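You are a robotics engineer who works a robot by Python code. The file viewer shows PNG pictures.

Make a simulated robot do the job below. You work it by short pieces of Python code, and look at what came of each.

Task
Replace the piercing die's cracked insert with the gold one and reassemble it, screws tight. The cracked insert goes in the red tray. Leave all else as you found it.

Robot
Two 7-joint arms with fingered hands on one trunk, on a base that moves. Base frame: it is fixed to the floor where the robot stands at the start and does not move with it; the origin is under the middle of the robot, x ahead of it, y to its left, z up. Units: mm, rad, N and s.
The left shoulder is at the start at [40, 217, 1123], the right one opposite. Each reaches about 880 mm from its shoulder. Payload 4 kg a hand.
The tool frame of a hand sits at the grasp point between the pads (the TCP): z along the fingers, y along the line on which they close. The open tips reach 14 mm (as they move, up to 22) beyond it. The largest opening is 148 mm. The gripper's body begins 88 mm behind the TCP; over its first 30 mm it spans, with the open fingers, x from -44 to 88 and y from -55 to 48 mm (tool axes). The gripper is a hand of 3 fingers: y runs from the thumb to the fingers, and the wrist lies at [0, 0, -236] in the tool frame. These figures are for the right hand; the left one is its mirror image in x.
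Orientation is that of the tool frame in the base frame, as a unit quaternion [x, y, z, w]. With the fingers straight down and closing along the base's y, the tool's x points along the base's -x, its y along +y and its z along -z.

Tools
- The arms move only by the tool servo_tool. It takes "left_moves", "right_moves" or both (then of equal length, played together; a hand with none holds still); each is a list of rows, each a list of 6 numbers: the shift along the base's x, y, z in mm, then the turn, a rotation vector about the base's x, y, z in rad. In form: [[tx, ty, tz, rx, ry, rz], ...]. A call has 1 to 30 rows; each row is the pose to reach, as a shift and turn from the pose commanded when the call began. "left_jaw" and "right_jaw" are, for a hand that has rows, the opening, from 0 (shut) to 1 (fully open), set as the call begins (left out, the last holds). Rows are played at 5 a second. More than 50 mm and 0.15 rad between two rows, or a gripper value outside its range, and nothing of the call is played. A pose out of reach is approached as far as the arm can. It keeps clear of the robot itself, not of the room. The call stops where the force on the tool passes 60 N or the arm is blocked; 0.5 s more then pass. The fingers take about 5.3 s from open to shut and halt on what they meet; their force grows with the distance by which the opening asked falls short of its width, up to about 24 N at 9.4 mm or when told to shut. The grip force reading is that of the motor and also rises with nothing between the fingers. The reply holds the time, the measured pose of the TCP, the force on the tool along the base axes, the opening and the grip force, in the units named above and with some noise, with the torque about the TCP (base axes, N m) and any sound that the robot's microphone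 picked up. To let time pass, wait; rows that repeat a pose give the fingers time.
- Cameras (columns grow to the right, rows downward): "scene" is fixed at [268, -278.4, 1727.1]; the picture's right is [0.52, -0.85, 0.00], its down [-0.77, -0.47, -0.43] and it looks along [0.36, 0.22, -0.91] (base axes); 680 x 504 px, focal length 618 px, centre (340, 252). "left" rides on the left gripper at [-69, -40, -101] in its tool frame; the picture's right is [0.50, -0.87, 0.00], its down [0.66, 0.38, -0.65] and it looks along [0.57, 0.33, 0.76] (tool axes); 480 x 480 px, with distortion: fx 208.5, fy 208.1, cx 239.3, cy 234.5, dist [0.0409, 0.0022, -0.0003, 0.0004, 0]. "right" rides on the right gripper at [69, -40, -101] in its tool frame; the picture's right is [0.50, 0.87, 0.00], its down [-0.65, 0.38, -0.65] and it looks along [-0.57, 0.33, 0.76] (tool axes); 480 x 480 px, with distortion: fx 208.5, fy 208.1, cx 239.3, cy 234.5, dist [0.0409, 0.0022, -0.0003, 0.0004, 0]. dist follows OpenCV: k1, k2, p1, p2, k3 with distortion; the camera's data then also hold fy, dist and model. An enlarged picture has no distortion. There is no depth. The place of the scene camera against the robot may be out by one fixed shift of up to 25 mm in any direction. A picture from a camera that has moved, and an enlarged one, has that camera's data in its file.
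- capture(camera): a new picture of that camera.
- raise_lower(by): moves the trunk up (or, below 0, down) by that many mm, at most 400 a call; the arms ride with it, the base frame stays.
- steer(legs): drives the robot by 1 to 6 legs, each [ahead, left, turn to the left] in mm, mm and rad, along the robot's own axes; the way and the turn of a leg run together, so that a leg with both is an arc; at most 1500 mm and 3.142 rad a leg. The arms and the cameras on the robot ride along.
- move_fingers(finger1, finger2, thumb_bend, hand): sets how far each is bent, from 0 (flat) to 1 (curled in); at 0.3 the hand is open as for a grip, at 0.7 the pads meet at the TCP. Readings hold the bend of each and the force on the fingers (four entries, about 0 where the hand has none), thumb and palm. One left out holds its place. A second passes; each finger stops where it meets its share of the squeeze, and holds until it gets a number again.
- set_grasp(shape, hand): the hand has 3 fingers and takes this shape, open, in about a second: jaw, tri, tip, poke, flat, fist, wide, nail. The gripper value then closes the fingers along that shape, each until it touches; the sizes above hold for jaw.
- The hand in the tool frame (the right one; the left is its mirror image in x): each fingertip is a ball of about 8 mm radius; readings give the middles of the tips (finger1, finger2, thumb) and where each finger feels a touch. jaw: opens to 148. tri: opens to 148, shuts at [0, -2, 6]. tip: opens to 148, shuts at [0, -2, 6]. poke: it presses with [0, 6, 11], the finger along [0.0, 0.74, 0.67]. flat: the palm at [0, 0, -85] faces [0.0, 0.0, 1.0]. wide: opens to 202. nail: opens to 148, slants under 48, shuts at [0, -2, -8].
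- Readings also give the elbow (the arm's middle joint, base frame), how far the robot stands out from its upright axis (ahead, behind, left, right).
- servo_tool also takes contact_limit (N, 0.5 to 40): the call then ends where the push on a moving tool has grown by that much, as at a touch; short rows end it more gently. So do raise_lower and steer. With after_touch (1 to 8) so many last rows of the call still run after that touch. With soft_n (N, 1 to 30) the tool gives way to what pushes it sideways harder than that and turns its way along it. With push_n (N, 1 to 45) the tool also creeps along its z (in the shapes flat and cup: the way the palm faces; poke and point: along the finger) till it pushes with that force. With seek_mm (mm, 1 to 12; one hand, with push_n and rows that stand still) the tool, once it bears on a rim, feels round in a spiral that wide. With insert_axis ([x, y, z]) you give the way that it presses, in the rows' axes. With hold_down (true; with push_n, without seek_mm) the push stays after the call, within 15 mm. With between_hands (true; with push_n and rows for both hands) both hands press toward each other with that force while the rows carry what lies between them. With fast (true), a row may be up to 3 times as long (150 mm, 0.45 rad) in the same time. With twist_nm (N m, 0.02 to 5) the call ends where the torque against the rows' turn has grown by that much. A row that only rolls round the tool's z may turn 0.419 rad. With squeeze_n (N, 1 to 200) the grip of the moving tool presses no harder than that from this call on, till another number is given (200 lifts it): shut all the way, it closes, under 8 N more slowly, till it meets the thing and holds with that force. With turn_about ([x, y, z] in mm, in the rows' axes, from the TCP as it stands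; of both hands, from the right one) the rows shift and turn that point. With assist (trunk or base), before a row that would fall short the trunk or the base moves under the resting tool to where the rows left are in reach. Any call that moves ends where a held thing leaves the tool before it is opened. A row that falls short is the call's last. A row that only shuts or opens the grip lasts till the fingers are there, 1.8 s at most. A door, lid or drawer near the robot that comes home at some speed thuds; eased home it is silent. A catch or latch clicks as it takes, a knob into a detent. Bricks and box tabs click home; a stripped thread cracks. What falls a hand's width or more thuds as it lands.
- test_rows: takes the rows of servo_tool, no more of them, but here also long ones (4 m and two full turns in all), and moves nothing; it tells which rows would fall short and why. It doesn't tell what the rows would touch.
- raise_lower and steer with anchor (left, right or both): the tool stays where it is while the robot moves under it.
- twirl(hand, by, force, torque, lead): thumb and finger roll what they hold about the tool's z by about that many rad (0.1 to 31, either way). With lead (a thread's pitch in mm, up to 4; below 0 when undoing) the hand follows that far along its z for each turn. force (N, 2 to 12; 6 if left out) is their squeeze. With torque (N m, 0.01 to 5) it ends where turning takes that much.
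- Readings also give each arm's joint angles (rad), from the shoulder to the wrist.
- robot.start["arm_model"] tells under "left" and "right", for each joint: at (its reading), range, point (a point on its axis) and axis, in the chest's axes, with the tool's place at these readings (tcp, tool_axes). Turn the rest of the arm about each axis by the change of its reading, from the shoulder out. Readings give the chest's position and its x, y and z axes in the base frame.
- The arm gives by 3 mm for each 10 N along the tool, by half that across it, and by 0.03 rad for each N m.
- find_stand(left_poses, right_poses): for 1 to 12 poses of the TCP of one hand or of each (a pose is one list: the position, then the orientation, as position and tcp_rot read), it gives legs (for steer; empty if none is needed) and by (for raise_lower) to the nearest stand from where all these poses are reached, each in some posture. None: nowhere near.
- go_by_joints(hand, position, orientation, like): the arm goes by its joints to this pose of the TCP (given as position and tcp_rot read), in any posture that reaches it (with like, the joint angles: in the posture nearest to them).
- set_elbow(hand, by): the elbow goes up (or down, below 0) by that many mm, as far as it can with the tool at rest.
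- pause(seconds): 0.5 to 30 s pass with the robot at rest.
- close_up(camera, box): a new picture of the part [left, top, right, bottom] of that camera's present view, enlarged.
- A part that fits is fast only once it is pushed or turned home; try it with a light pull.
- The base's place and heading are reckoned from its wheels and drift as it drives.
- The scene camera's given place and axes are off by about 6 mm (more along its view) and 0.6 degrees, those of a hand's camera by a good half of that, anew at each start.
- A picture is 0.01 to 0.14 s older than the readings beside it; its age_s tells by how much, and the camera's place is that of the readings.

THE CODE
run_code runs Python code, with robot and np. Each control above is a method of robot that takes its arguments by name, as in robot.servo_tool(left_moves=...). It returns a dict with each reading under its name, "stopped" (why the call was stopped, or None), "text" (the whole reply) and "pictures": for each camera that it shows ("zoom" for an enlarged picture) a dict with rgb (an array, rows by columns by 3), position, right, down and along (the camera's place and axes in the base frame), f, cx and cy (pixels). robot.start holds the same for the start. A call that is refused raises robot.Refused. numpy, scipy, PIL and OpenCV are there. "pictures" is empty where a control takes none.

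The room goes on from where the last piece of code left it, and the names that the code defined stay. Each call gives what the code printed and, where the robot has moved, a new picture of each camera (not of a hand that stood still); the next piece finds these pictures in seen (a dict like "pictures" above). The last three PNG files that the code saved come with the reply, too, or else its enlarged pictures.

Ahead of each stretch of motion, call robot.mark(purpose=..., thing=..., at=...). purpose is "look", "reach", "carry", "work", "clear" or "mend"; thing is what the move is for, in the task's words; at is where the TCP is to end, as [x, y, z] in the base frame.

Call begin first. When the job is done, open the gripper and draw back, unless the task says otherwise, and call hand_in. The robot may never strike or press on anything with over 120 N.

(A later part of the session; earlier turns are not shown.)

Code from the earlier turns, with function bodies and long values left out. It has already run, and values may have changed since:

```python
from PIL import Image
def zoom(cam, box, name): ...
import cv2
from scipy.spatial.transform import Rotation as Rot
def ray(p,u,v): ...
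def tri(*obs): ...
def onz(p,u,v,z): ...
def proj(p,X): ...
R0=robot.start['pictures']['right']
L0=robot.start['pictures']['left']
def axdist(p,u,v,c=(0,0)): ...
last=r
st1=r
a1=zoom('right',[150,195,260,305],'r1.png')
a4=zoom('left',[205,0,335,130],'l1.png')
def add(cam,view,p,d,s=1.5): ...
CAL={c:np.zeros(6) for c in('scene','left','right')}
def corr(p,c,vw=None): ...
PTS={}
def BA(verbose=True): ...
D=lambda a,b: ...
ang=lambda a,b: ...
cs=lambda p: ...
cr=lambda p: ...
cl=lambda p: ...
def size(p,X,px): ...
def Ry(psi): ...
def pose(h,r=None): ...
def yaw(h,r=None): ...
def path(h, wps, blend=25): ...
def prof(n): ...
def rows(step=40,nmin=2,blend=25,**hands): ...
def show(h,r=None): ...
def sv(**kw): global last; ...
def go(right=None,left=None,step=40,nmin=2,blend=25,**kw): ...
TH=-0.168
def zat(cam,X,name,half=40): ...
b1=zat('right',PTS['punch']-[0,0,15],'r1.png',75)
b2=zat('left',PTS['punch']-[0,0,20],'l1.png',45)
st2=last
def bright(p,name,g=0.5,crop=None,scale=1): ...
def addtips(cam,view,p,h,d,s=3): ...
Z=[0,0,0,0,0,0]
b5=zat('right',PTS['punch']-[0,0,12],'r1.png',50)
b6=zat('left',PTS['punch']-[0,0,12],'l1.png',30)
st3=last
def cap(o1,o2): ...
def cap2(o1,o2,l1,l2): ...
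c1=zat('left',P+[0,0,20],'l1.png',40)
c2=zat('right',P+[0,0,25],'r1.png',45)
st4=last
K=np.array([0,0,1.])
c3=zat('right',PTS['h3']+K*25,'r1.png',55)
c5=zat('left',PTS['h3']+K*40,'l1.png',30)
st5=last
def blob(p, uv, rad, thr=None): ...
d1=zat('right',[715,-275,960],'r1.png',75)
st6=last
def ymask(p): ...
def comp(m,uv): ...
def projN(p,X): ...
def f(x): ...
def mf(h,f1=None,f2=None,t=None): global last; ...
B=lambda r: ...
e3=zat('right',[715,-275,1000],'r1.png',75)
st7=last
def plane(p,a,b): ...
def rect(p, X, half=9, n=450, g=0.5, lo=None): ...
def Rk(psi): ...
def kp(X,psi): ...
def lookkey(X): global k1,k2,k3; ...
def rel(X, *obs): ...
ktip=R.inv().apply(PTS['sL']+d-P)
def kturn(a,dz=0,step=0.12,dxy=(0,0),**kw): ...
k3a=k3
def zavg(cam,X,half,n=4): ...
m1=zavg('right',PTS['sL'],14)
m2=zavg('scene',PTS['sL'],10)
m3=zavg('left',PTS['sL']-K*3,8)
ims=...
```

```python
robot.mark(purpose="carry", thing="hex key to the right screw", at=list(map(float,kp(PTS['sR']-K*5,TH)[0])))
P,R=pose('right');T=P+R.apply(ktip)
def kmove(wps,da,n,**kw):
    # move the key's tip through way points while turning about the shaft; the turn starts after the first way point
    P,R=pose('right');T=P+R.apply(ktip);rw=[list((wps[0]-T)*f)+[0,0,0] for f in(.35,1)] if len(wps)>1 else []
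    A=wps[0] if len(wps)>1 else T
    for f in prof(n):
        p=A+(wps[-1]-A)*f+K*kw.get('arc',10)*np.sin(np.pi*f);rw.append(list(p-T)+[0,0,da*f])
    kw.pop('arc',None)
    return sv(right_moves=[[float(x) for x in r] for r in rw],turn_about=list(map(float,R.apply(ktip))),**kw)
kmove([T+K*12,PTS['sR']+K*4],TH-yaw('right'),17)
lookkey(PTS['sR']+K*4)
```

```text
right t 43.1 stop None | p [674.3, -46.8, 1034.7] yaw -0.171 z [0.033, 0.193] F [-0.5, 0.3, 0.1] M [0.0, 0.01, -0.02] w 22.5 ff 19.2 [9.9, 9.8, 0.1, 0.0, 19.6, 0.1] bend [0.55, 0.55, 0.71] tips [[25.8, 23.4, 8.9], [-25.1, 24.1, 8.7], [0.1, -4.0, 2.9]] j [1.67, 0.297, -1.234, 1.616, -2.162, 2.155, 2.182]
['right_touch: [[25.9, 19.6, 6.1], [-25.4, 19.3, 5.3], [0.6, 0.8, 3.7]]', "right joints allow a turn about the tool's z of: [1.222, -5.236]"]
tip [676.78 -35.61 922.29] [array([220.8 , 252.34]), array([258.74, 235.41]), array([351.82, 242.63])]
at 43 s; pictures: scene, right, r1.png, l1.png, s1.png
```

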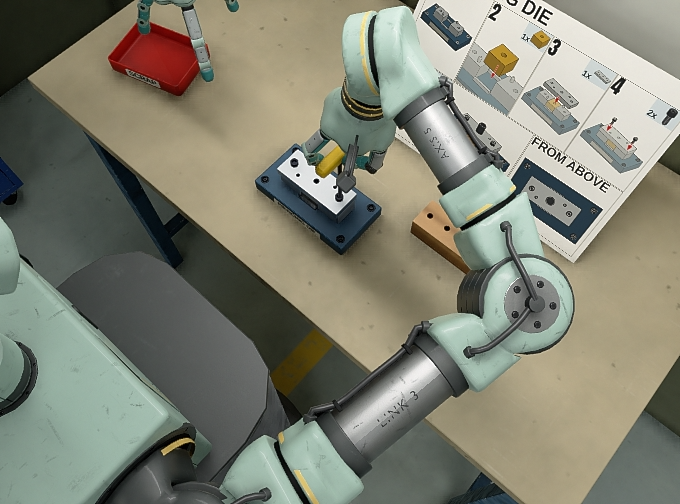

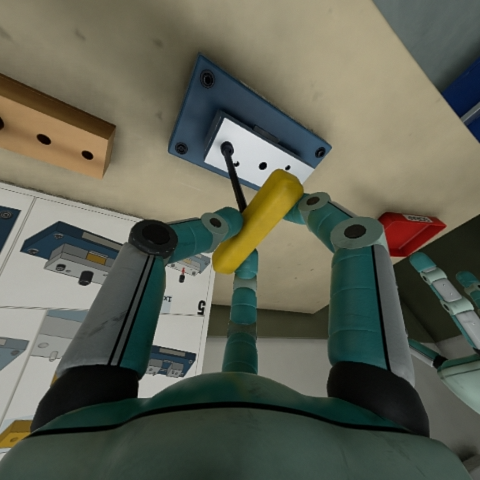

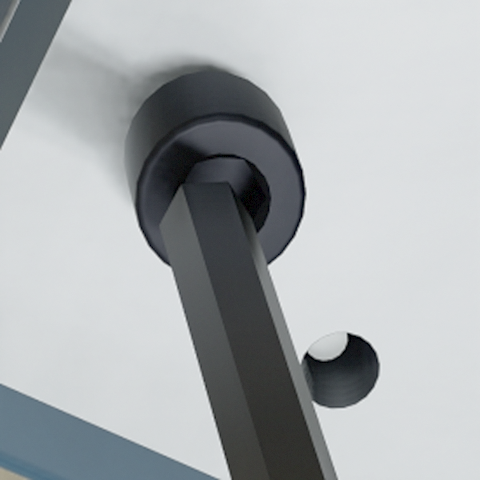

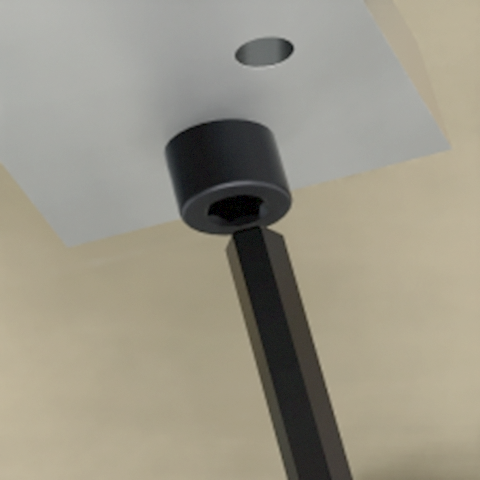

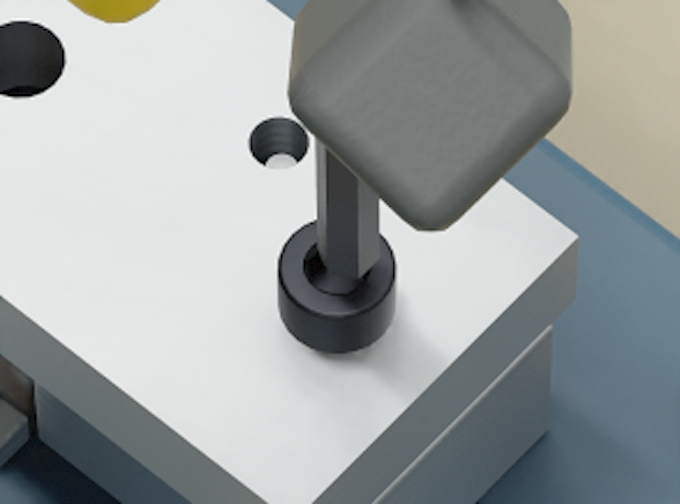

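```python
d=rel(PTS['sR'],(cr(k1),(221,199),(208.5,225)),(cl(k2),(237,210),(255,242)),(cs(k3),(337,264),(349,251)))
m2=zavg('scene',PTS['sL'],10);Image.fromarray(rect(cs(m2),PTS['sL'],lo=70,g=.6)).save('hex.png')
assert np.linalg.norm(d[:2])<3.5
sv(right_moves=[[-d[0],-d[1],z,0,0,0] for z in (-.3,-d[2]+1.3,-d[2],-d[2]-1.5,-d[2]-3,-d[2]-4.5,-d[2]-6)],contact_limit=3)
k2=zat('left',PTS['sR']+K*4,'l1.png',15);k3=zat('scene',PTS['sR']+K*4,'s1.png',18)
P,R=pose('right');print(P+R.apply(ktip)-PTS['sR'])
```

```text
rel [ 0.62 -1.3   3.59] res [ 0.2 -1.5 -0.2 -0.2  1.  -2.3]
right t 44.7 stop None | p [672.9, -45.5, 1026.1] yaw -0.171 z [0.033, 0.193] F [0.1, 0.2, 2.0] M [0.01, -0.05, -0.02] w 22.4 ff 19.5 [9.9, 9.8, 0.1, 0.0, 19.5, 0.0] bend [0.55, 0.55, 0.71] tips [[25.8, 23.4, 8.9], [-25.1, 24.1, 8.7], [0.1, -4.0, 2.9]] j [1.653, 0.298, -1.234, 1.634, -2.169, 2.143, 2.197]
['right_touch: [[26.2, 18.8, 5.6], [-25.6, 18.9, 5.9], [0.4, 0.5, 4.0]]', "right joints allow a turn about the tool's z of: [1.222, -5.236]"]
[ 0.36  0.56 -5.7 ]
at 45 s; pictures: scene, right, hex.png, l1.png, s1.png
```

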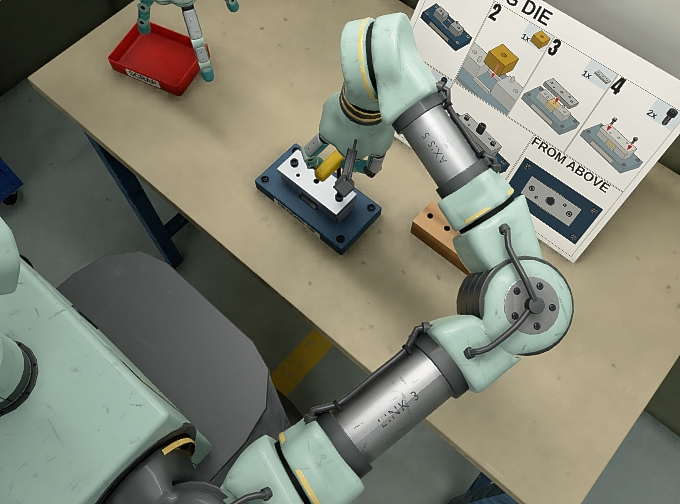

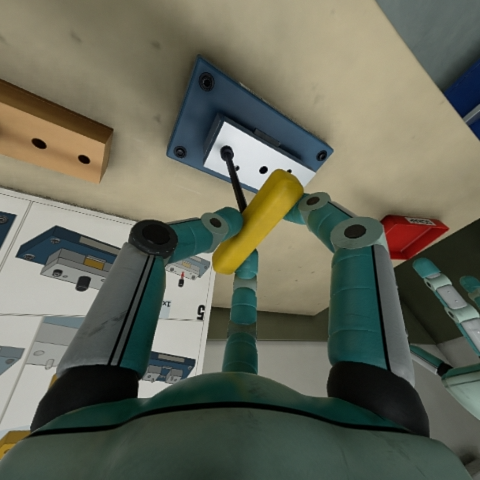

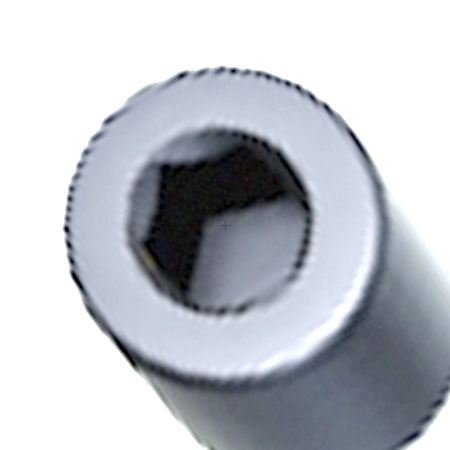

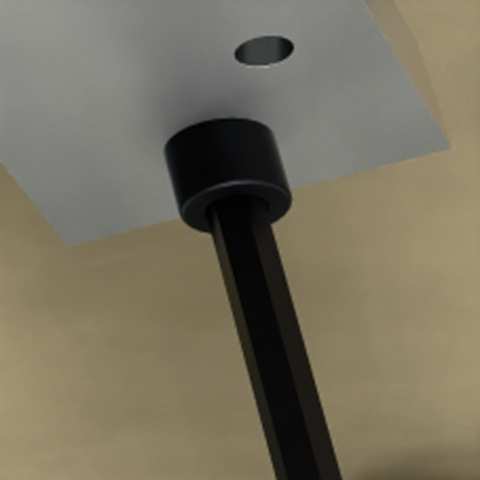

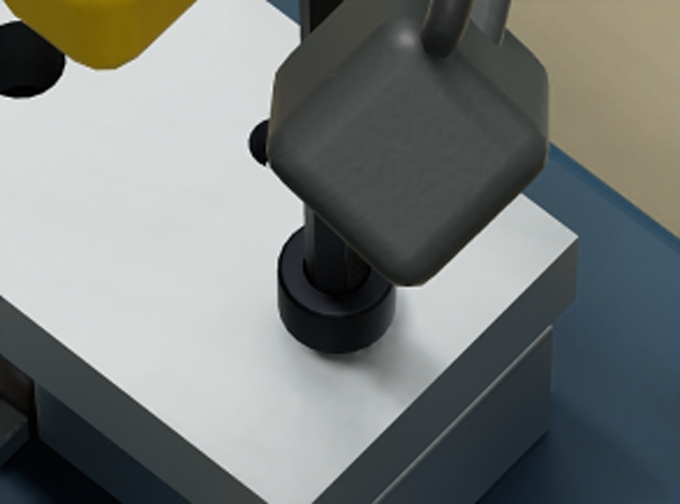

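```python
robot.mark(purpose="work", thing="loosen the right screw", at=list(map(float,pose('right')[0])))
k2a=k2
kturn(0.17,step=0.09)
kturn(0.1,step=0.1)
kturn(1.3,dz=0.3,step=0.14,twist_nm=0.5)
k2=zat('left',PTS['sR']+K*4,'l1.png',15)
P,R=pose('right');print(P+R.apply(ktip)-PTS['sR'])
```

```text
right t 45.5 stop None | p [675.7, -44.4, 1027.3] yaw -0.008 z [0.003, 0.201] F [-0.1, 0.7, 2.1] M [0.02, -0.04, -0.01] w 22.5 ff 20.4 [10.5, 9.6, 0.1, 0.0, 20.0, 0.1] bend [0.55, 0.55, 0.71] tips [[25.8, 23.4, 8.9], [-25.1, 24.1, 8.7], [0.1, -4.0, 2.9]] j [1.669, 0.293, -1.262, 1.592, -2.121, 2.126, 2.016]
['right_touch: [[25.9, 19.0, 5.2], [-26.0, 19.4, 5.8], [-0.4, 0.6, 4.4]]', "right joints allow a turn about the tool's z of: [1.396, -5.061]"]
right t 46.2 stop None | p [675.9, -45.2, 1026.5] yaw 0.094 z [-0.019, 0.2] F [-0.1, 0.2, 3.1] M [0.07, 0.0, -0.03] w 22.4 ff 20.1 [10.3, 9.8, 0.0, 0.0, 19.9, 0.0] bend [0.55, 0.55, 0.71] tips [[25.8, 23.4, 8.9], [-25.1, 24.1, 8.7], [0.1, -4.0, 2.9]] j [1.679, 0.29, -1.281, 1.56, -2.091, 2.119, 1.895]
['right_touch: [[27.1, 19.2, 5.0], [-25.8, 19.5, 7.0], [0.2, 0.4, 4.2]]', "right joints allow a turn about the tool's z of: [1.571, -4.887]"]
right t 48.6 stop None | p [685.5, -35.4, 1026.5] yaw 1.397 z [-0.199, 0.036] F [-2.1, -0.2, 3.4] M [-0.04, 0.11, -0.01] w 22.4 ff 18.9 [10.1, 9.6, 0.0, 0.0, 18.5, 0.0] bend [0.55, 0.55, 0.71] tips [[25.8, 23.4, 8.9], [-25.1, 24.1, 8.7], [0.1, -4.0, 2.9]] j [1.866, 0.11, -1.613, 1.225, -1.868, 2.169, 0.384]
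['right_touch: [[26.8, 19.2, 6.6], [-24.9, 18.8, 8.4], [0.0, 1.1, 3.7]]', "right joints allow a turn about the tool's z of: [2.967, -3.316]"]
[-1.4   2.25 -5.22]
at 49 s; pictures: scene, right, l1.png
```

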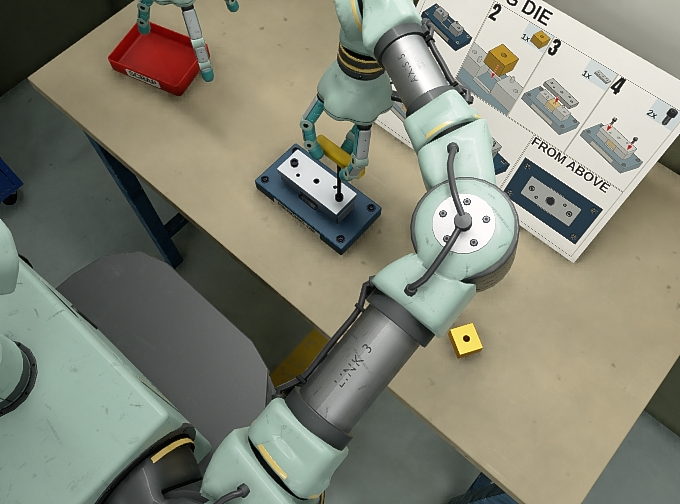

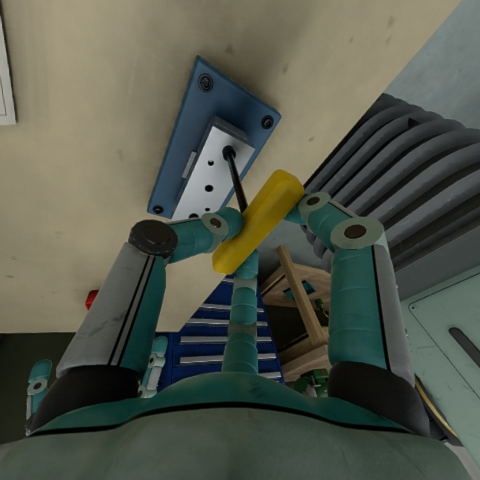

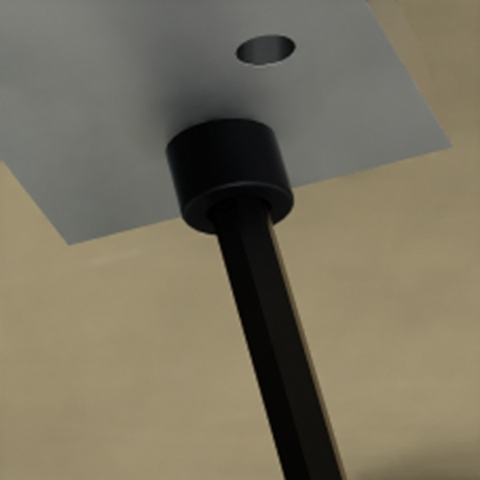

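```python
H4=np.array([715.2,-274.9,888.25])
robot.mark(purpose="carry", thing="hex key back to its block", at=list(map(float,kp(H4-K*34,TH)[0])))
def kpath(wps,da,n,lift=12,**kw):
    # tip: straight up by lift, then a smooth curve (Bezier over wps) while turning about the shaft
    from math import comb
    P,R=pose('right');T=P+R.apply(ktip);rw=[[0,0,lift*f,0,0,0] for f in(.3,1)] if lift else []
    C=[T+K*lift]+[np.array(w,float) for w in wps];m=len(C)-1
    for f in prof(n):
        p=sum(comb(m,i)*f**i*(1-f)**(m-i)*C[i] for i in range(m+1));rw.append(list(p-T)+[0,0,da*f])
    return sv(right_moves=[[float(x) for x in r] for r in rw],turn_about=list(map(float,R.apply(ktip))),**kw)
kpath([[680,-90,965],[705,-285,965],H4+K*7],TH-yaw('right'),14)
k1=zat('right',H4+K*4,'r1.png',18);k3=zat('scene',H4+K*4,'s1.png',18);bright(k1,'r1.png',.6);bright(k3,'s1.png',.6)
P,R=pose('right');print(P+R.apply(ktip)-H4)
```

```text
right t 53.0 stop None | p [714.7, -287.0, 1005.6] yaw -0.171 z [0.031, 0.193] F [-0.4, -0.2, -0.2] M [0.0, -0.01, 0.0] w 22.4 ff 19.4 [10.1, 9.9, 0.0, 0.1, 19.8, 0.0] bend [0.55, 0.55, 0.71] tips [[25.8, 23.4, 8.9], [-25.1, 24.1, 8.7], [0.1, -4.0, 2.9]] j [1.7, 0.689, -1.41, 1.374, -2.086, 2.101, 1.571]
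['right_touch: [[26.0, 18.7, 5.4], [-26.1, 18.9, 6.5], [0.3, 1.0, 4.0]]', "right joints allow a turn about the tool's z of: [1.745, -4.538]"]
[ 1.75 -0.89  4.93]
at 53 s; pictures: scene, right, r1.png, s1.png
```

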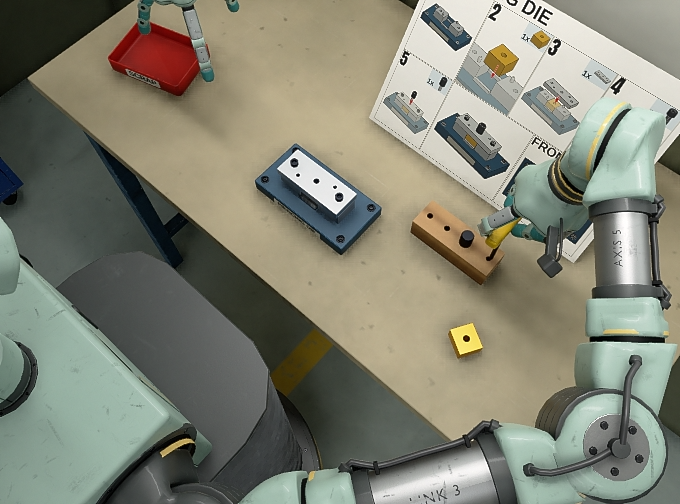

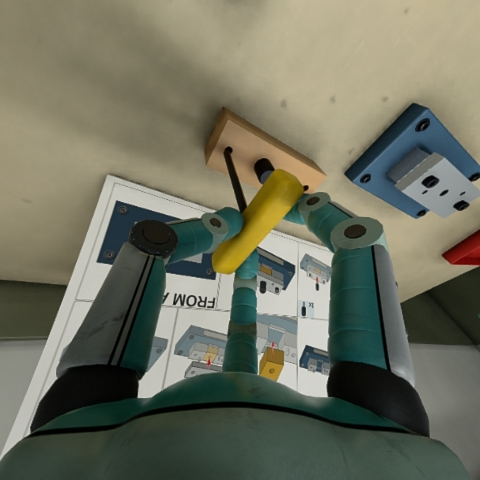

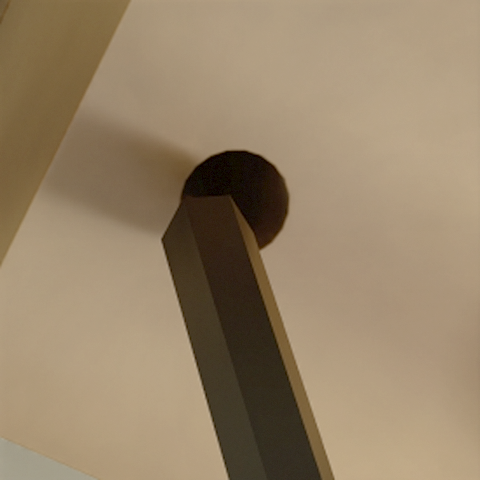

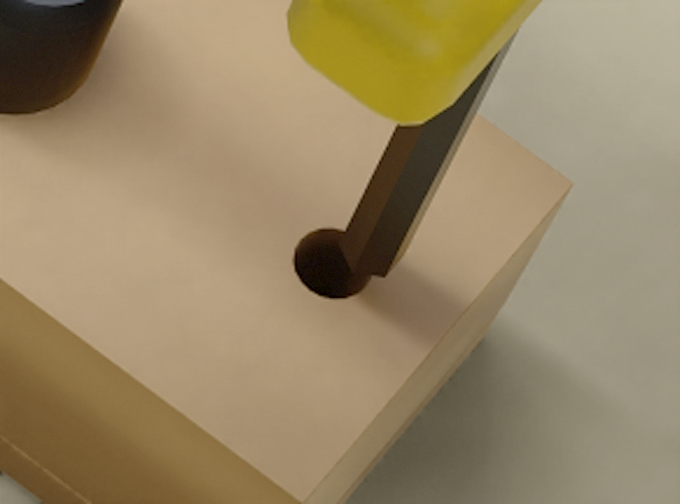

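```python
d=rel(H4,(cr(k1),(235,202),(209,238)),(cs(k3),(332,263),(372.5,250)))
assert np.linalg.norm(d[:2])<4.5
P,R=pose('right');h=(P+R.apply(ktip)-H4)[2]
sv(right_moves=[[-d[0],-d[1],z,0,0,0] for z in (-.3,-h+2.5,-h-1,-h-6,-h-11,-h-16,-h-21,-h-26,-h-31,-h-34.5)],contact_limit=3)
P,R=pose('right');print(P+R.apply(ktip)-H4)
```

```text
rel [ 0.34 -3.    6.94] res [-0.3 -1.9  0.3 -2.9]
right t 55.9 stop stopped in row 10 (right hand): the force on the tool changed by as much as was asked; the commanded pose now lies on the row's line, as far along as the tool got | p [714.0, -284.1, 969.7] yaw -0.171 z [0.029, 0.193] F [0.4, 0.2, 1.5] M [0.03, 0.0, -0.01] w 22.4 ff 19.9 [10.1, 10.0, 0.0, 0.1, 20.3, 0.1] bend [0.55, 0.55, 0.71] tips [[25.8, 23.4, 8.9], [-25.1, 24.1, 8.7], [0.1, -4.0, 2.9]] j [1.62, 0.7, -1.393, 1.412, -2.094, 2.032, 1.62]
['right_touch: [[25.7, 18.9, 5.8], [-25.9, 18.9, 5.8], [0.4, 0.5, 4.1]]', "right joints allow a turn about the tool's z of: [1.745, -4.712]", "stopped in row 10 (right hand): the force on the tool changed by as much as was asked; the commanded pose now lies on the row's line, as far along as the tool got"]
[  0.83   2.03 -30.97]
at 56 s; pictures: scene, right
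```

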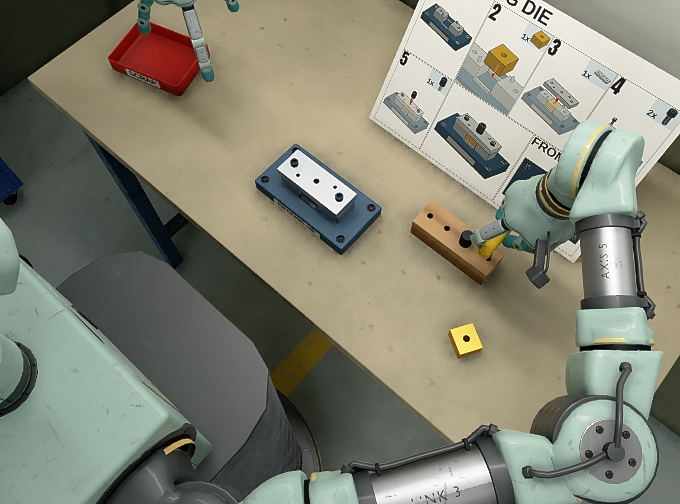

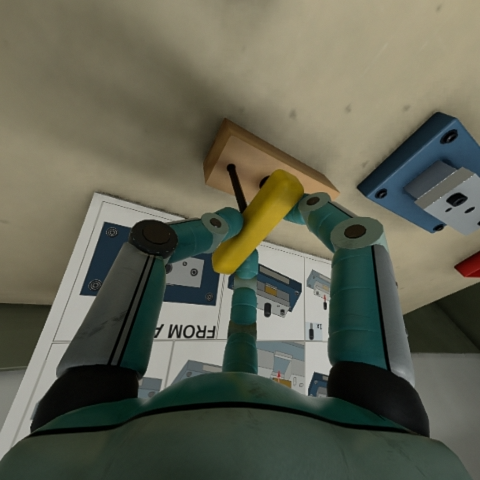

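```python
robot.mark(purpose="clear", thing="hex key", at=[715,-275,971])
go(right=[([714.7,-275.0,971.0],Ry(TH))],nmin=4,right_jaw=0.5)
last=robot.set_grasp(shape='tip',hand='right');show('right')
robot.mark(purpose="reach", thing="right screw", at=[675,-35,926])
go(right=[([712,-272,1012],TH),([680,-90,1005],TH),([675,-34.8,945],TH)],nmin=19,blend=35,right_jaw=0.19)
k1=zat('right',PTS['sR']+K*10,'r1.png',50);k2=zat('left',PTS['sR']+K*10,'l1.png',30);k3=zat('scene',[715,-275,930],'s1.png',50)
```

```text
right t 57.2 stop None | p [714.9, -274.7, 969.9] yaw -0.160 z [0.006, -0.0] F [-0.3, -0.2, -0.8] M [0.01, 0.0, 0.01] w 78.0 ff 0.1 [0.0, 0.1, 0.0, 0.1, 0.0, 0.0] bend [0.48, 0.47, 0.5] tips [[41.7, 24.7, 5.2], [-43.1, 25.7, 5.6], [0.5, -43.8, 5.7]] j [1.703, 0.616, -1.517, 1.447, -2.21, 2.108, 1.67]
["right joints allow a turn about the tool's z of: [1.745, -4.712]"]
right t 58.1 stop None | p [715.0, -274.7, 969.9] yaw -0.160 z [0.006, -0.0] F [-0.3, -0.4, 0.3] M [-0.01, 0.02, 0.0] w 140.6 ff 0.1 [0.1, 0.1, 0.0, 0.1, 0.0, 0.0] bend [0.3, 0.3, 0.32] tips [[71.0, 40.5, 5.8], [-71.3, 40.7, 6.9], [-0.3, -81.4, 6.9]] j [1.702, 0.618, -1.517, 1.447, -2.21, 2.108, 1.669]
right t 62.8 stop None | p [674.2, -34.2, 945.4] yaw -0.170 z [-0.002, 0.0] F [-0.1, -0.1, -0.1] M [0.01, 0.01, -0.03] w 27.9 ff 0.1 [0.0, 0.0, 0.0, 0.1, 0.1, 0.0] bend [0.63, 0.62, 0.62] tips [[18.8, 11.3, 5.9], [-18.7, 10.6, 6.3], [-0.5, -22.6, 6.0]] j [1.604, 0.194, -1.426, 1.599, -2.271, 2.129, 2.238]
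["right joints allow a turn about the tool's z of: [1.047, -5.411]"]
at 63 s; pictures: scene, right, r1.png, l1.png, s1.png
```

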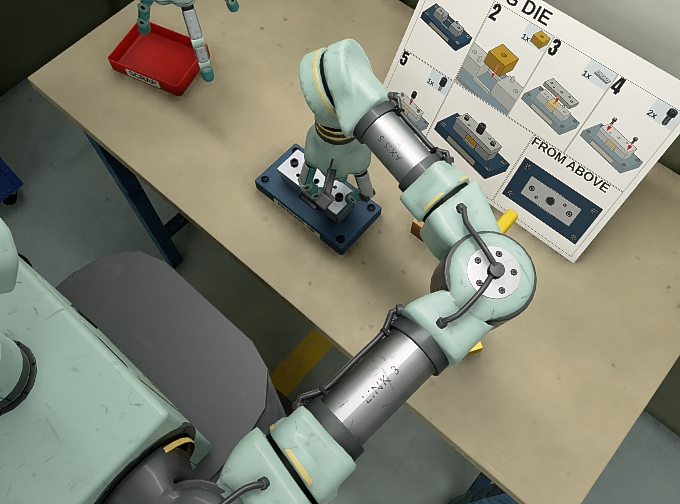

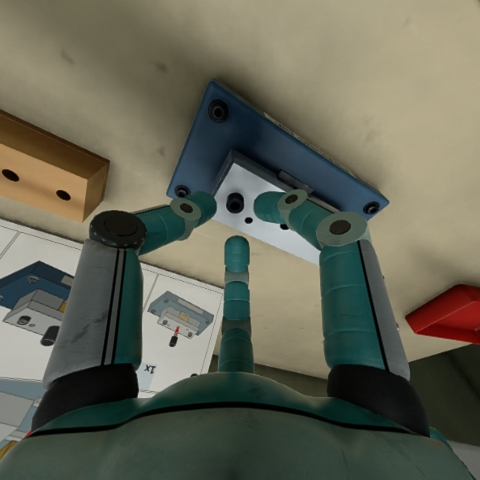

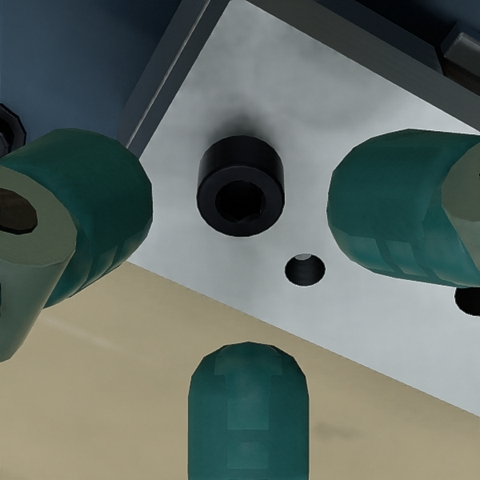

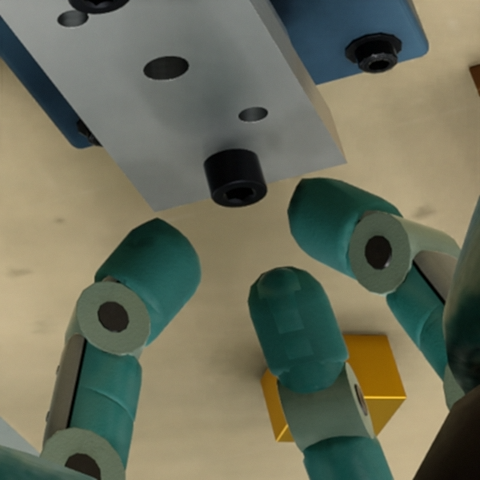

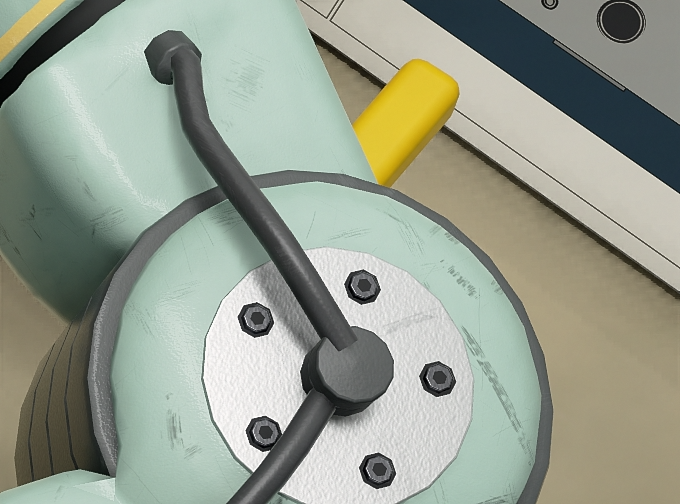

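```python
X=onz(cr(k1),241,200,919.7);print(X)
P,R=pose('right');d=(X+PTS['sR'])/2-P
sv(right_moves=[[d[0],d[1],z-P[2],0,0,0] for z in (940,935,930,927,925.5,924,922.5)],contact_limit=2)
k1=zat('right',PTS['sR'],'r1.png',40);k2=zat('left',PTS['sR']+K*3,'l1.png',20)
```

```text
[674.93 -34.56 919.7 ]
right t 64.5 stop stopped in row 6 (right hand): the force on the tool changed by as much as was asked; the commanded pose now lies on the row's line, as far along as the tool got | p [675.4, -36.1, 927.7] yaw -0.170 z [-0.002, 0.002] F [-0.3, 0.4, 0.9] M [0.01, -0.02, -0.03] w 28.5 ff 0.0 [0.1, 0.9, 0.1, 0.0, 0.1, 0.0] bend [0.62, 0.63, 0.62] tips [[18.8, 11.3, 5.9], [-18.7, 10.6, 6.3], [-0.5, -22.6, 6.0]] j [1.573, 0.197, -1.435, 1.604, -2.288, 2.105, 2.25]
['right_touch: [-, [-18.9, 8.1, 15.2], -]', "right joints allow a turn about the tool's z of: [1.047, -5.411]", "stopped in row 6 (right hand): the force on the tool changed by as much as was asked; the commanded pose now lies on the row's line, as far along as the tool got"]
at 64 s; pictures: scene, right, r1.png, l1.png
```

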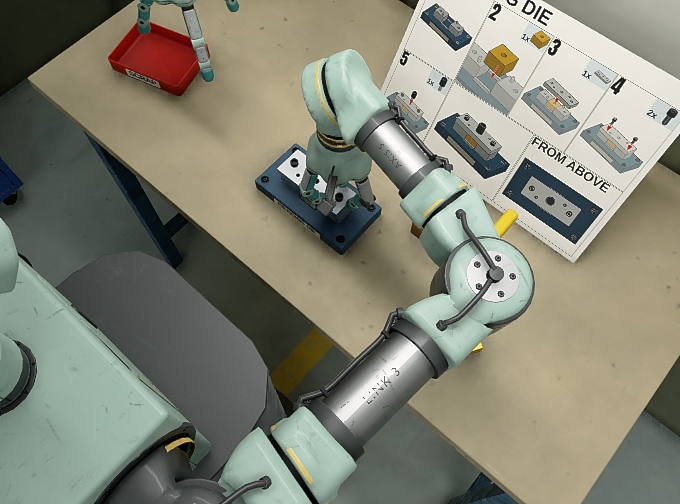

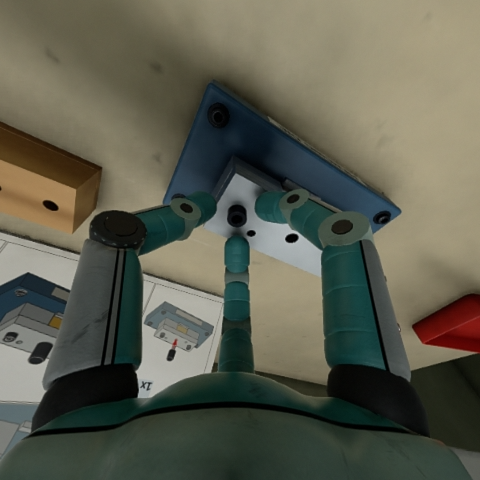

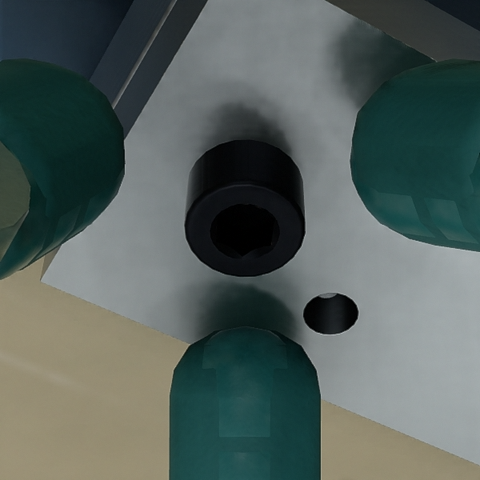

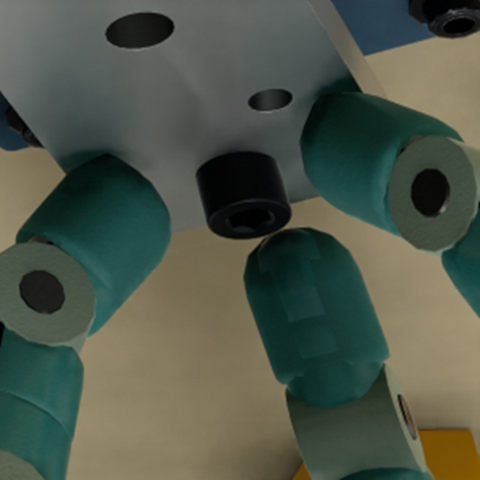

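```python
sv(right_moves=[[-.4,1.3,-.8,0,0,0]]*3,right_jaw=0,squeeze_n=5)
k1=zat('right',PTS['sR'],'r1.png',40);k2=zat('left',PTS['sR']+K*3,'l1.png',20)
```

```text
right t 65.6 stop None | p [675.3, -32.6, 930.3] yaw -0.168 z [0.004, 0.002] F [2.0, 1.0, 6.0] M [0.05, -0.12, 0.03] w 8.8 ff 0.0 [0.4, 7.4, 0.0, 0.1, 1.0, 0.0] bend [0.67, 0.67, 0.67] tips [[11.5, 7.2, 6.8], [-11.6, 7.2, 7.0], [0.2, -14.8, 6.7]] j [1.574, 0.194, -1.433, 1.602, -2.29, 2.103, 2.251]
['left_mean force: [0.05, -0.42, -0.27]', 'right_mean force: [1.19, 0.61, 3.97]', 'right_touch: [[7.3, 1.9, 7.8], [-11.8, 4.4, 16.1], [1.5, -9.3, 7.6]]', "right joints allow a turn about the tool's z of: [1.047, -5.411]"]
at 66 s; pictures: scene, right, r1.png, l1.png
```

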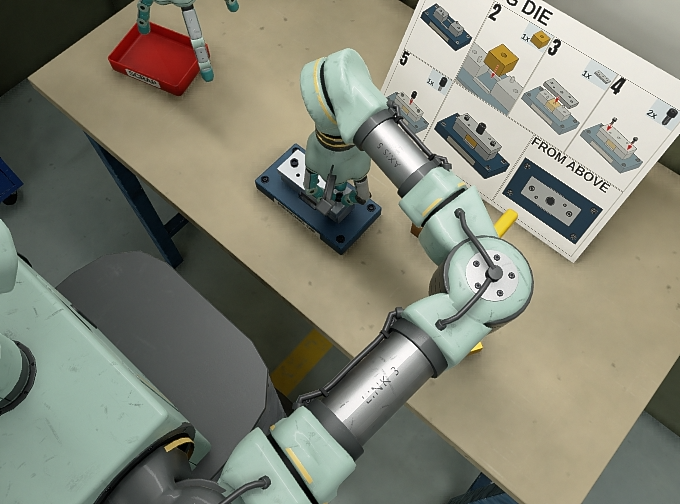

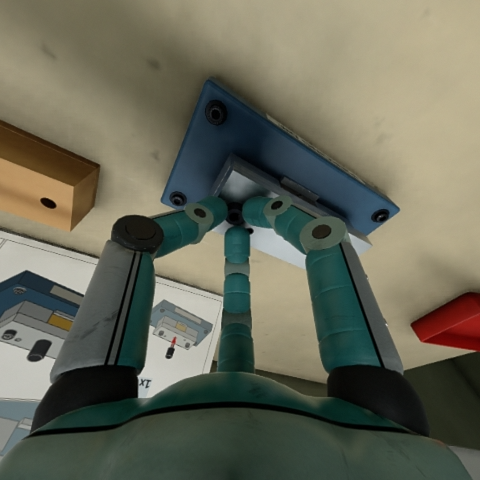

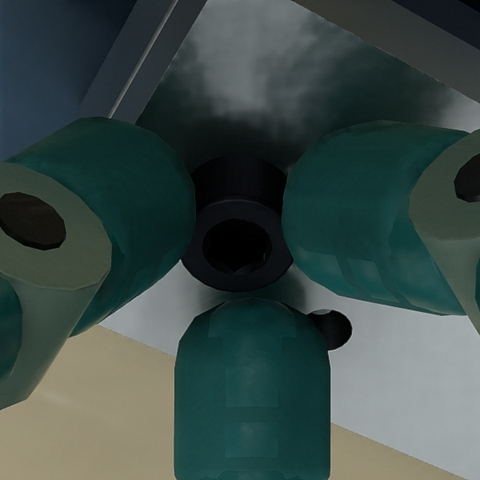

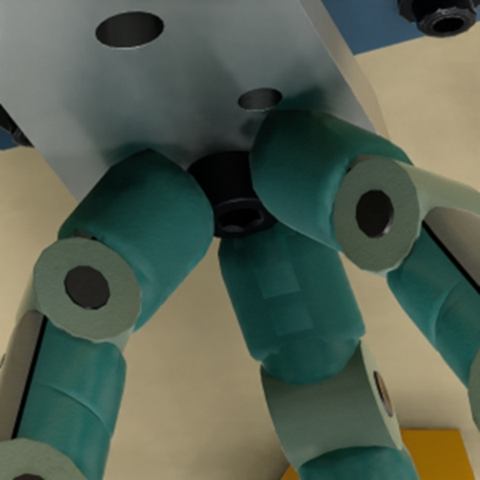

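```python
p=zoom('right',[160,70,400,310],'r1.png')
P,R=pose('right')
print(p['position'],P+R.apply([69,-40,-101]))
for n in ('pnr','pfr','pnl','pfl','cnr','cfr','cnl'):print(n,proj(cr(p),PTS[n]))
print(proj(cr(k1),PTS['sR']),proj(cr(k1),PTS['dR']))
print(last['text'])
```

```text
[ 602.   -60.8 1029.4] [ 600.16  -60.65 1030.94]
pnr [147.49 193.52]
pfr [ 82.5  305.57]
pnl [428.14 346.51]
pfl [337.16 413.62]
cnr [115.19  85.36]
cfr [ 36.8 258.3]
cnl [444.99 292.09]
[240.55 240.44] [324.23 323.66]
time: 65.6
left_position: [759.3, 280.1, 1011.3]
left_tcp_rot: [-0.647, 0.763, -0.001, -0.002]
left_force: [-0.1, -0.7, 0.2]
left_mean force: [0.05, -0.42, -0.27]
left_moment: [-0.02, -0.01, 0.0]
left_gripper_width: 148.1
left_finger_force: 0.1
left_shape: jaw
left_bend: [0.3, 0.3, 0.3]
left_finger forces: [0.0, 0.0, 0.1, 0.0, 0.1, 0.0]
left_fingertips: [[-71.0, 40.1, 6.3], [70.6, 42.2, 5.7], [-0.2, -83.0, 5.2]]
left_joint angles: [1.805, 0.911, -1.518, 1.597, -2.232, 2.258, -0.094]
left_elbow: [557.4, 472.1, 1180.9]
right_position: [675.3, -32.6, 930.3]
right_tcp_rot: [0.084, 0.996, 0.001, 0.002]
right_force: [2.0, 1.0, 6.0]
right_mean force: [1.19, 0.61, 3.97]
right_moment: [0.05, -0.12, 0.03]
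right_gripper_width: 8.8
right_finger_force: 0.0
right_shape: tip
right_bend: [0.67, 0.67, 0.67]
right_finger forces: [0.4, 7.4, 0.0, 0.1, 1.0, 0.0]
right_fingertips: [[11.5, 7.2, 6.8], [-11.6, 7.2, 7.0], [0.2, -14.8, 6.7]]
right_touch: [[7.3, 1.9, 7.8], [-11.8, 4.4, 16.1], [1.5, -9.3, 7.6]]
right_joint angles: [1.574, 0.194, -1.433, 1.602, -2.29, 2.103, 2.251]
right_elbow: [546.7, -285.2, 1128.0]
right joints allow a turn about the tool's z of: [1.047, -5.411]
trunk travel left (down, up): [-295.0, 211.0]
robot x, y, heading: [200.7, 39.0, -0.175]
stands out: [601.0, 276.0, 558.0, 317.0]
chest position: [202.5, 42.3, 1124.0]
chest axes: [[0.9841, -0.1778, -0.0045], [0.1778, 0.9841, -0.0018], [0.0048, 0.001, 1.0]]
at 66 s; pictures: r1.png
```

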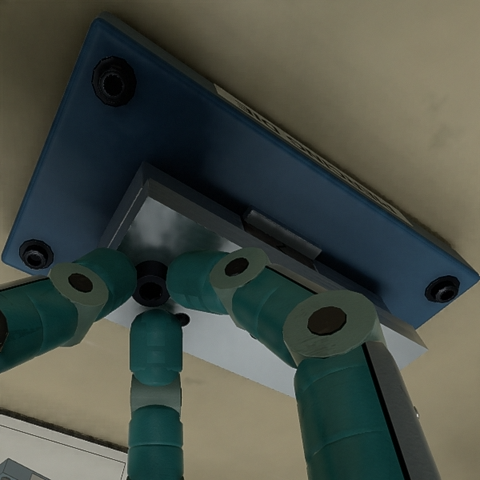

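```python
offs=[];rots=[]
for s_,p_ in ((robot.start,R0),(st1,a1),(st2,b1),(st3,b5),(st4,c2),(st5,c3),(st6,d1),(st7,e3),(last,p)):
    P,R=pose('right',s_);offs.append(R.inv().apply(p_['position']-P));rots.append(R.inv()*Rot.from_matrix(np.array([p_['right'],p_['down'],p_['along']]).T))
print(np.array(offs));MOUNT={'right':(np.mean(offs,0),Rot.concatenate(rots).mean())}
print(np.array([(r_*MOUNT['right'][1].inv()).as_rotvec()*1000 for r_ in rots]))
def tw(**kw):
    global last
    last=robot.twirl(hand='right',**kw);show('right')
    print([l for l in last['text'].split('\n') if l.split(':')[0] not in robot.start]);return last
robot.mark(purpose="work", thing="unscrew the right screw", at=[675,-35,936])
tw(by=-6.28,force=6)
k1=zat('right',PTS['sR'],'r1.png',40);k2=zat('left',PTS['sR']+K*3,'l1.png',20)
```

```text
[[  67.6   -40.1  -100.38]
 [  69.74  -40.39  -98.95]
 [  68.06  -39.06 -100.02]
 [  67.73  -39.16  -99.81]
 [  66.98  -38.73  -98.77]
 [  68.5   -39.54  -99.67]
 [  68.43  -39.81  -99.83]
 [  69.04  -39.82 -101.73]
 [  67.16  -39.85  -99.45]]
[[-0.79  0.6   0.77]
 [ 0.02 -0.82 -0.76]
 [ 0.    0.13 -1.09]
 [-0.73  0.72 -1.69]
 [ 1.44 -0.67 -1.55]
 [-1.72  0.18  0.54]
 [ 1.78  0.58 -0.76]
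 [ 0.47 -0.78  2.81]
 [-0.48  0.06  1.72]]
right t 73.8 stop the grip shut on nothing | p [674.6, -34.1, 935.5] yaw -0.479 z [-0.01, 0.0] F [-1.7, -1.2, -0.4] M [-0.04, 0.02, -0.01] w 0.0 ff 6.4 [0.0, 0.0, 0.1, 0.0, 0.0, 0.0] bend [0.7, 0.7, 0.7] tips [[6.1, 3.0, 6.2], [-6.3, 3.5, 5.7], [-0.1, -7.9, 6.8]] j [1.574, 0.185, -1.414, 1.585, -2.3, 2.145, 2.529]
['left_mean force: [-0.22, 0.18, 0.1]', 'right_mean force: [-0.89, -1.18, 0.3]', 'fingers rolled: -0.681', 'strokes: 1']
at 74 s; pictures: scene, right, r1.png, l1.png
```

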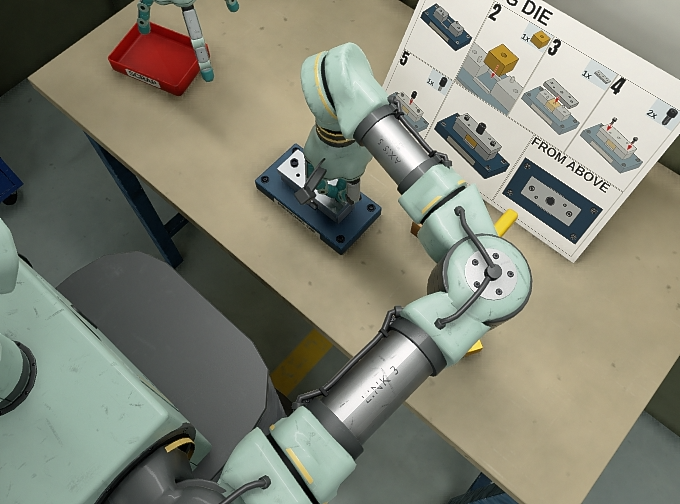

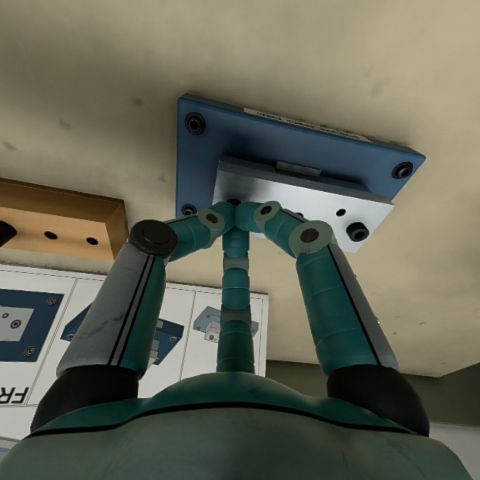

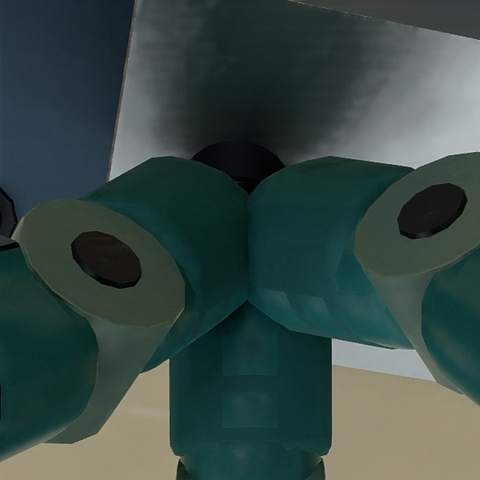

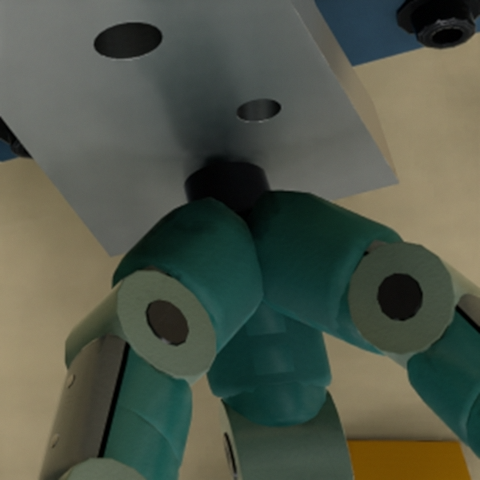

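```python
def now(h):
    p=robot.capture(camera=h)['pictures'][h];R=Rot.from_matrix(np.array([p['right'],p['down'],p['along']]).T)*MOUNT[h][1].inv()
    return p['position']-R.apply(MOUNT[h][0]),R
offs=[];rots=[]
for s_,p_ in ((robot.start,L0),(st1,a4),(st2,b2),(st3,b6),(st4,c1),(st5,c5),(last,k2)):
    P,R=pose('left',s_);offs.append(R.inv().apply(p_['position']-P));rots.append(R.inv()*Rot.from_matrix(np.array([p_['right'],p_['down'],p_['along']]).T))
print(np.array(offs));MOUNT['left']=(np.mean(offs,0),Rot.concatenate(rots).mean())
P,R=now('right');print(P,R.apply(K).round(3).tolist())
robot.mark(purpose="mend", thing="right screw", at=[675,-35,930])
d=np.array([675.0,-34.3,930.0])-P;rv=list((Ry(-0.5)*R.inv()).as_rotvec())
sv(right_moves=[Z,Z,[d[0],d[1],d[2]*.3]+rv,list(d)+rv],right_jaw=0.14)
print(now('right')[0])
sv(right_moves=[Z]*2,right_jaw=0,squeeze_n=4)
print(now('right')[0])
k1=zat('right',PTS['sR'],'r1.png',40);k2=zat('left',PTS['sR']+K*3,'l1.png',20)
```

```text
[[ -69.5   -37.8   -98.74]
 [ -68.96  -38.18 -100.4 ]
 [ -71.19  -38.81  -99.25]
 [ -71.18  -38.71  -99.15]
 [ -71.18  -38.71  -99.15]
 [ -71.08  -38.73  -99.25]
 [ -71.31  -38.99 -101.95]]
[674.93 -32.94 934.41] [-0.011, 0.003, -1.0]
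right t 75.7 stop None | p [675.3, -33.8, 931.5] yaw -0.503 z [0.003, -0.003] F [0.9, 0.6, 0.0] M [-0.04, 0.01, 0.02] w 20.5 ff 0.1 [0.0, 0.1, 0.0, 0.0, 0.0, 0.0] bend [0.64, 0.64, 0.65] tips [[15.8, 8.8, 6.4], [-16.3, 8.3, 6.3], [0.7, -17.6, 5.3]] j [1.566, 0.194, -1.414, 1.606, -2.32, 2.14, 2.566]
["right joints allow a turn about the tool's z of: [0.698, -5.76]"]
[675.18 -33.68 930.98]
right t 77.5 stop None | p [675.2, -34.3, 933.3] yaw -0.503 z [0.003, -0.003] F [-0.8, 0.7, 4.1] M [-0.01, 0.03, -0.04] w 4.8 ff 3.3 [4.0, 0.1, 0.1, 0.0, 4.0, 0.0] bend [0.7, 0.71, 0.68] tips [[7.5, 4.7, 4.7], [-5.8, 3.1, 3.2], [-0.2, -9.6, 5.1]] j [1.567, 0.192, -1.414, 1.602, -2.318, 2.14, 2.562]
['left_mean force: [-0.1, 0.02, -0.03]', 'right_mean force: [-0.47, 0.04, 2.23]', 'right_touch: [[4.0, 1.5, 9.8], -, [-1.7, -6.3, 8.1]]', "right joints allow a turn about the tool's z of: [0.698, -5.76]"]
[675.07 -33.89 933.83]
at 77 s; pictures: scene, right, r1.png, l1.png
```

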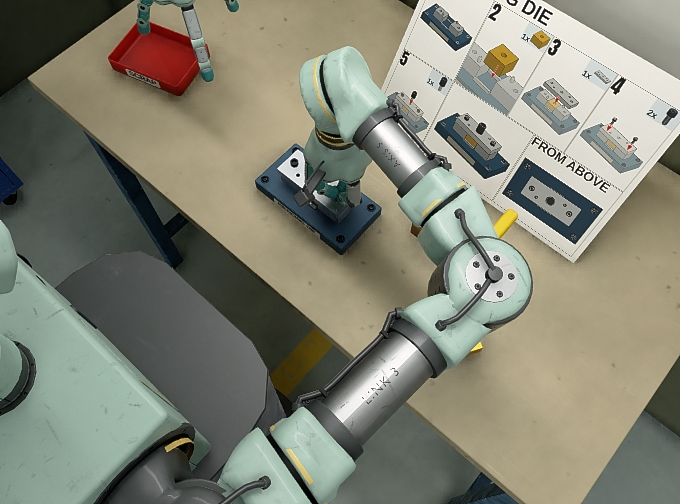

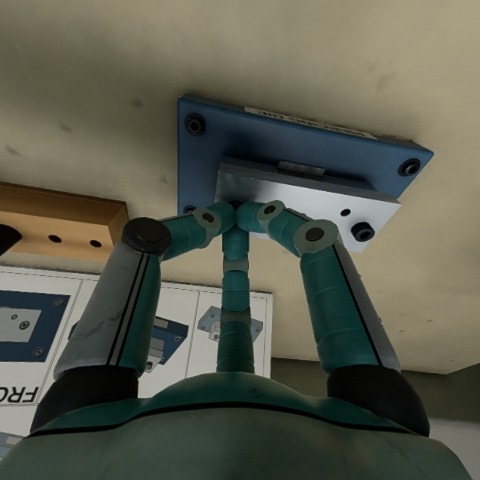

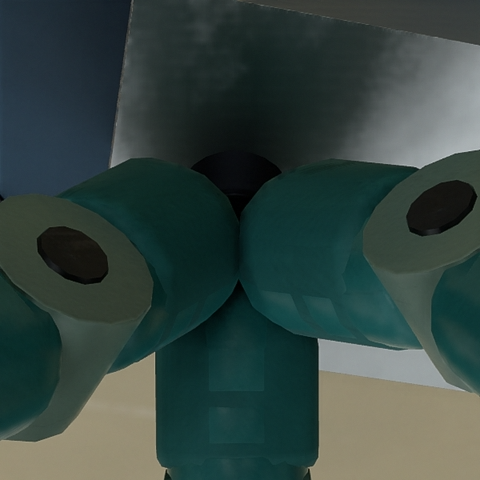

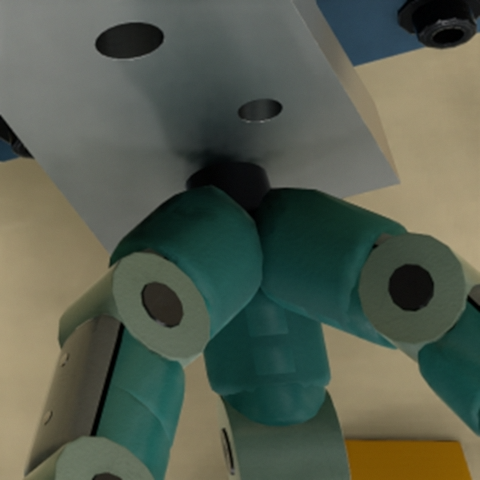

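```python
last=robot.set_grasp(shape='nail',hand='right');show('right')
sv(right_moves=[Z]*14,right_jaw=0.15)
print(now('right')[0])
k1=zat('right',PTS['sR'],'r1.png',60);k2=zat('left',PTS['sR']+K*8,'l1.png',30)
```

```text
right t 78.3 stop None | p [676.1, -34.5, 930.1] yaw -0.503 z [0.002, -0.0] F [0.5, -0.1, 0.8] M [0.0, 0.0, -0.03] w 136.5 ff 0.1 [0.0, 0.0, 0.0, 0.0, 0.0, 0.0] bend [0.33, 0.32, 0.33] tips [[66.1, 38.5, 7.8], [-67.4, 39.1, 7.1], [-0.1, -78.8, 6.7]] j [1.564, 0.192, -1.414, 1.602, -2.32, 2.138, 2.564]
right t 83.8 stop None | p [675.7, -34.4, 931.4] yaw -0.503 z [0.003, -0.003] F [-0.4, 0.0, 0.6] M [0.0, 0.02, -0.01] w 22.5 ff 0.0 [0.1, 0.0, 0.0, 0.0, 0.0, 0.0] bend [0.7, 0.7, 0.57] tips [[15.7, 8.0, -7.9], [-16.4, 10.1, -8.8], [-0.2, -18.6, -7.2]] j [1.566, 0.192, -1.415, 1.604, -2.32, 2.138, 2.564]
['left_mean force: [0.09, 0.1, -0.01]', 'right_mean force: [0.11, 0.08, -0.13]', "right joints allow a turn about the tool's z of: [0.698, -5.76]"]
[675.76 -34.68 930.35]
at 84 s; pictures: scene, right, r1.png, l1.png
```

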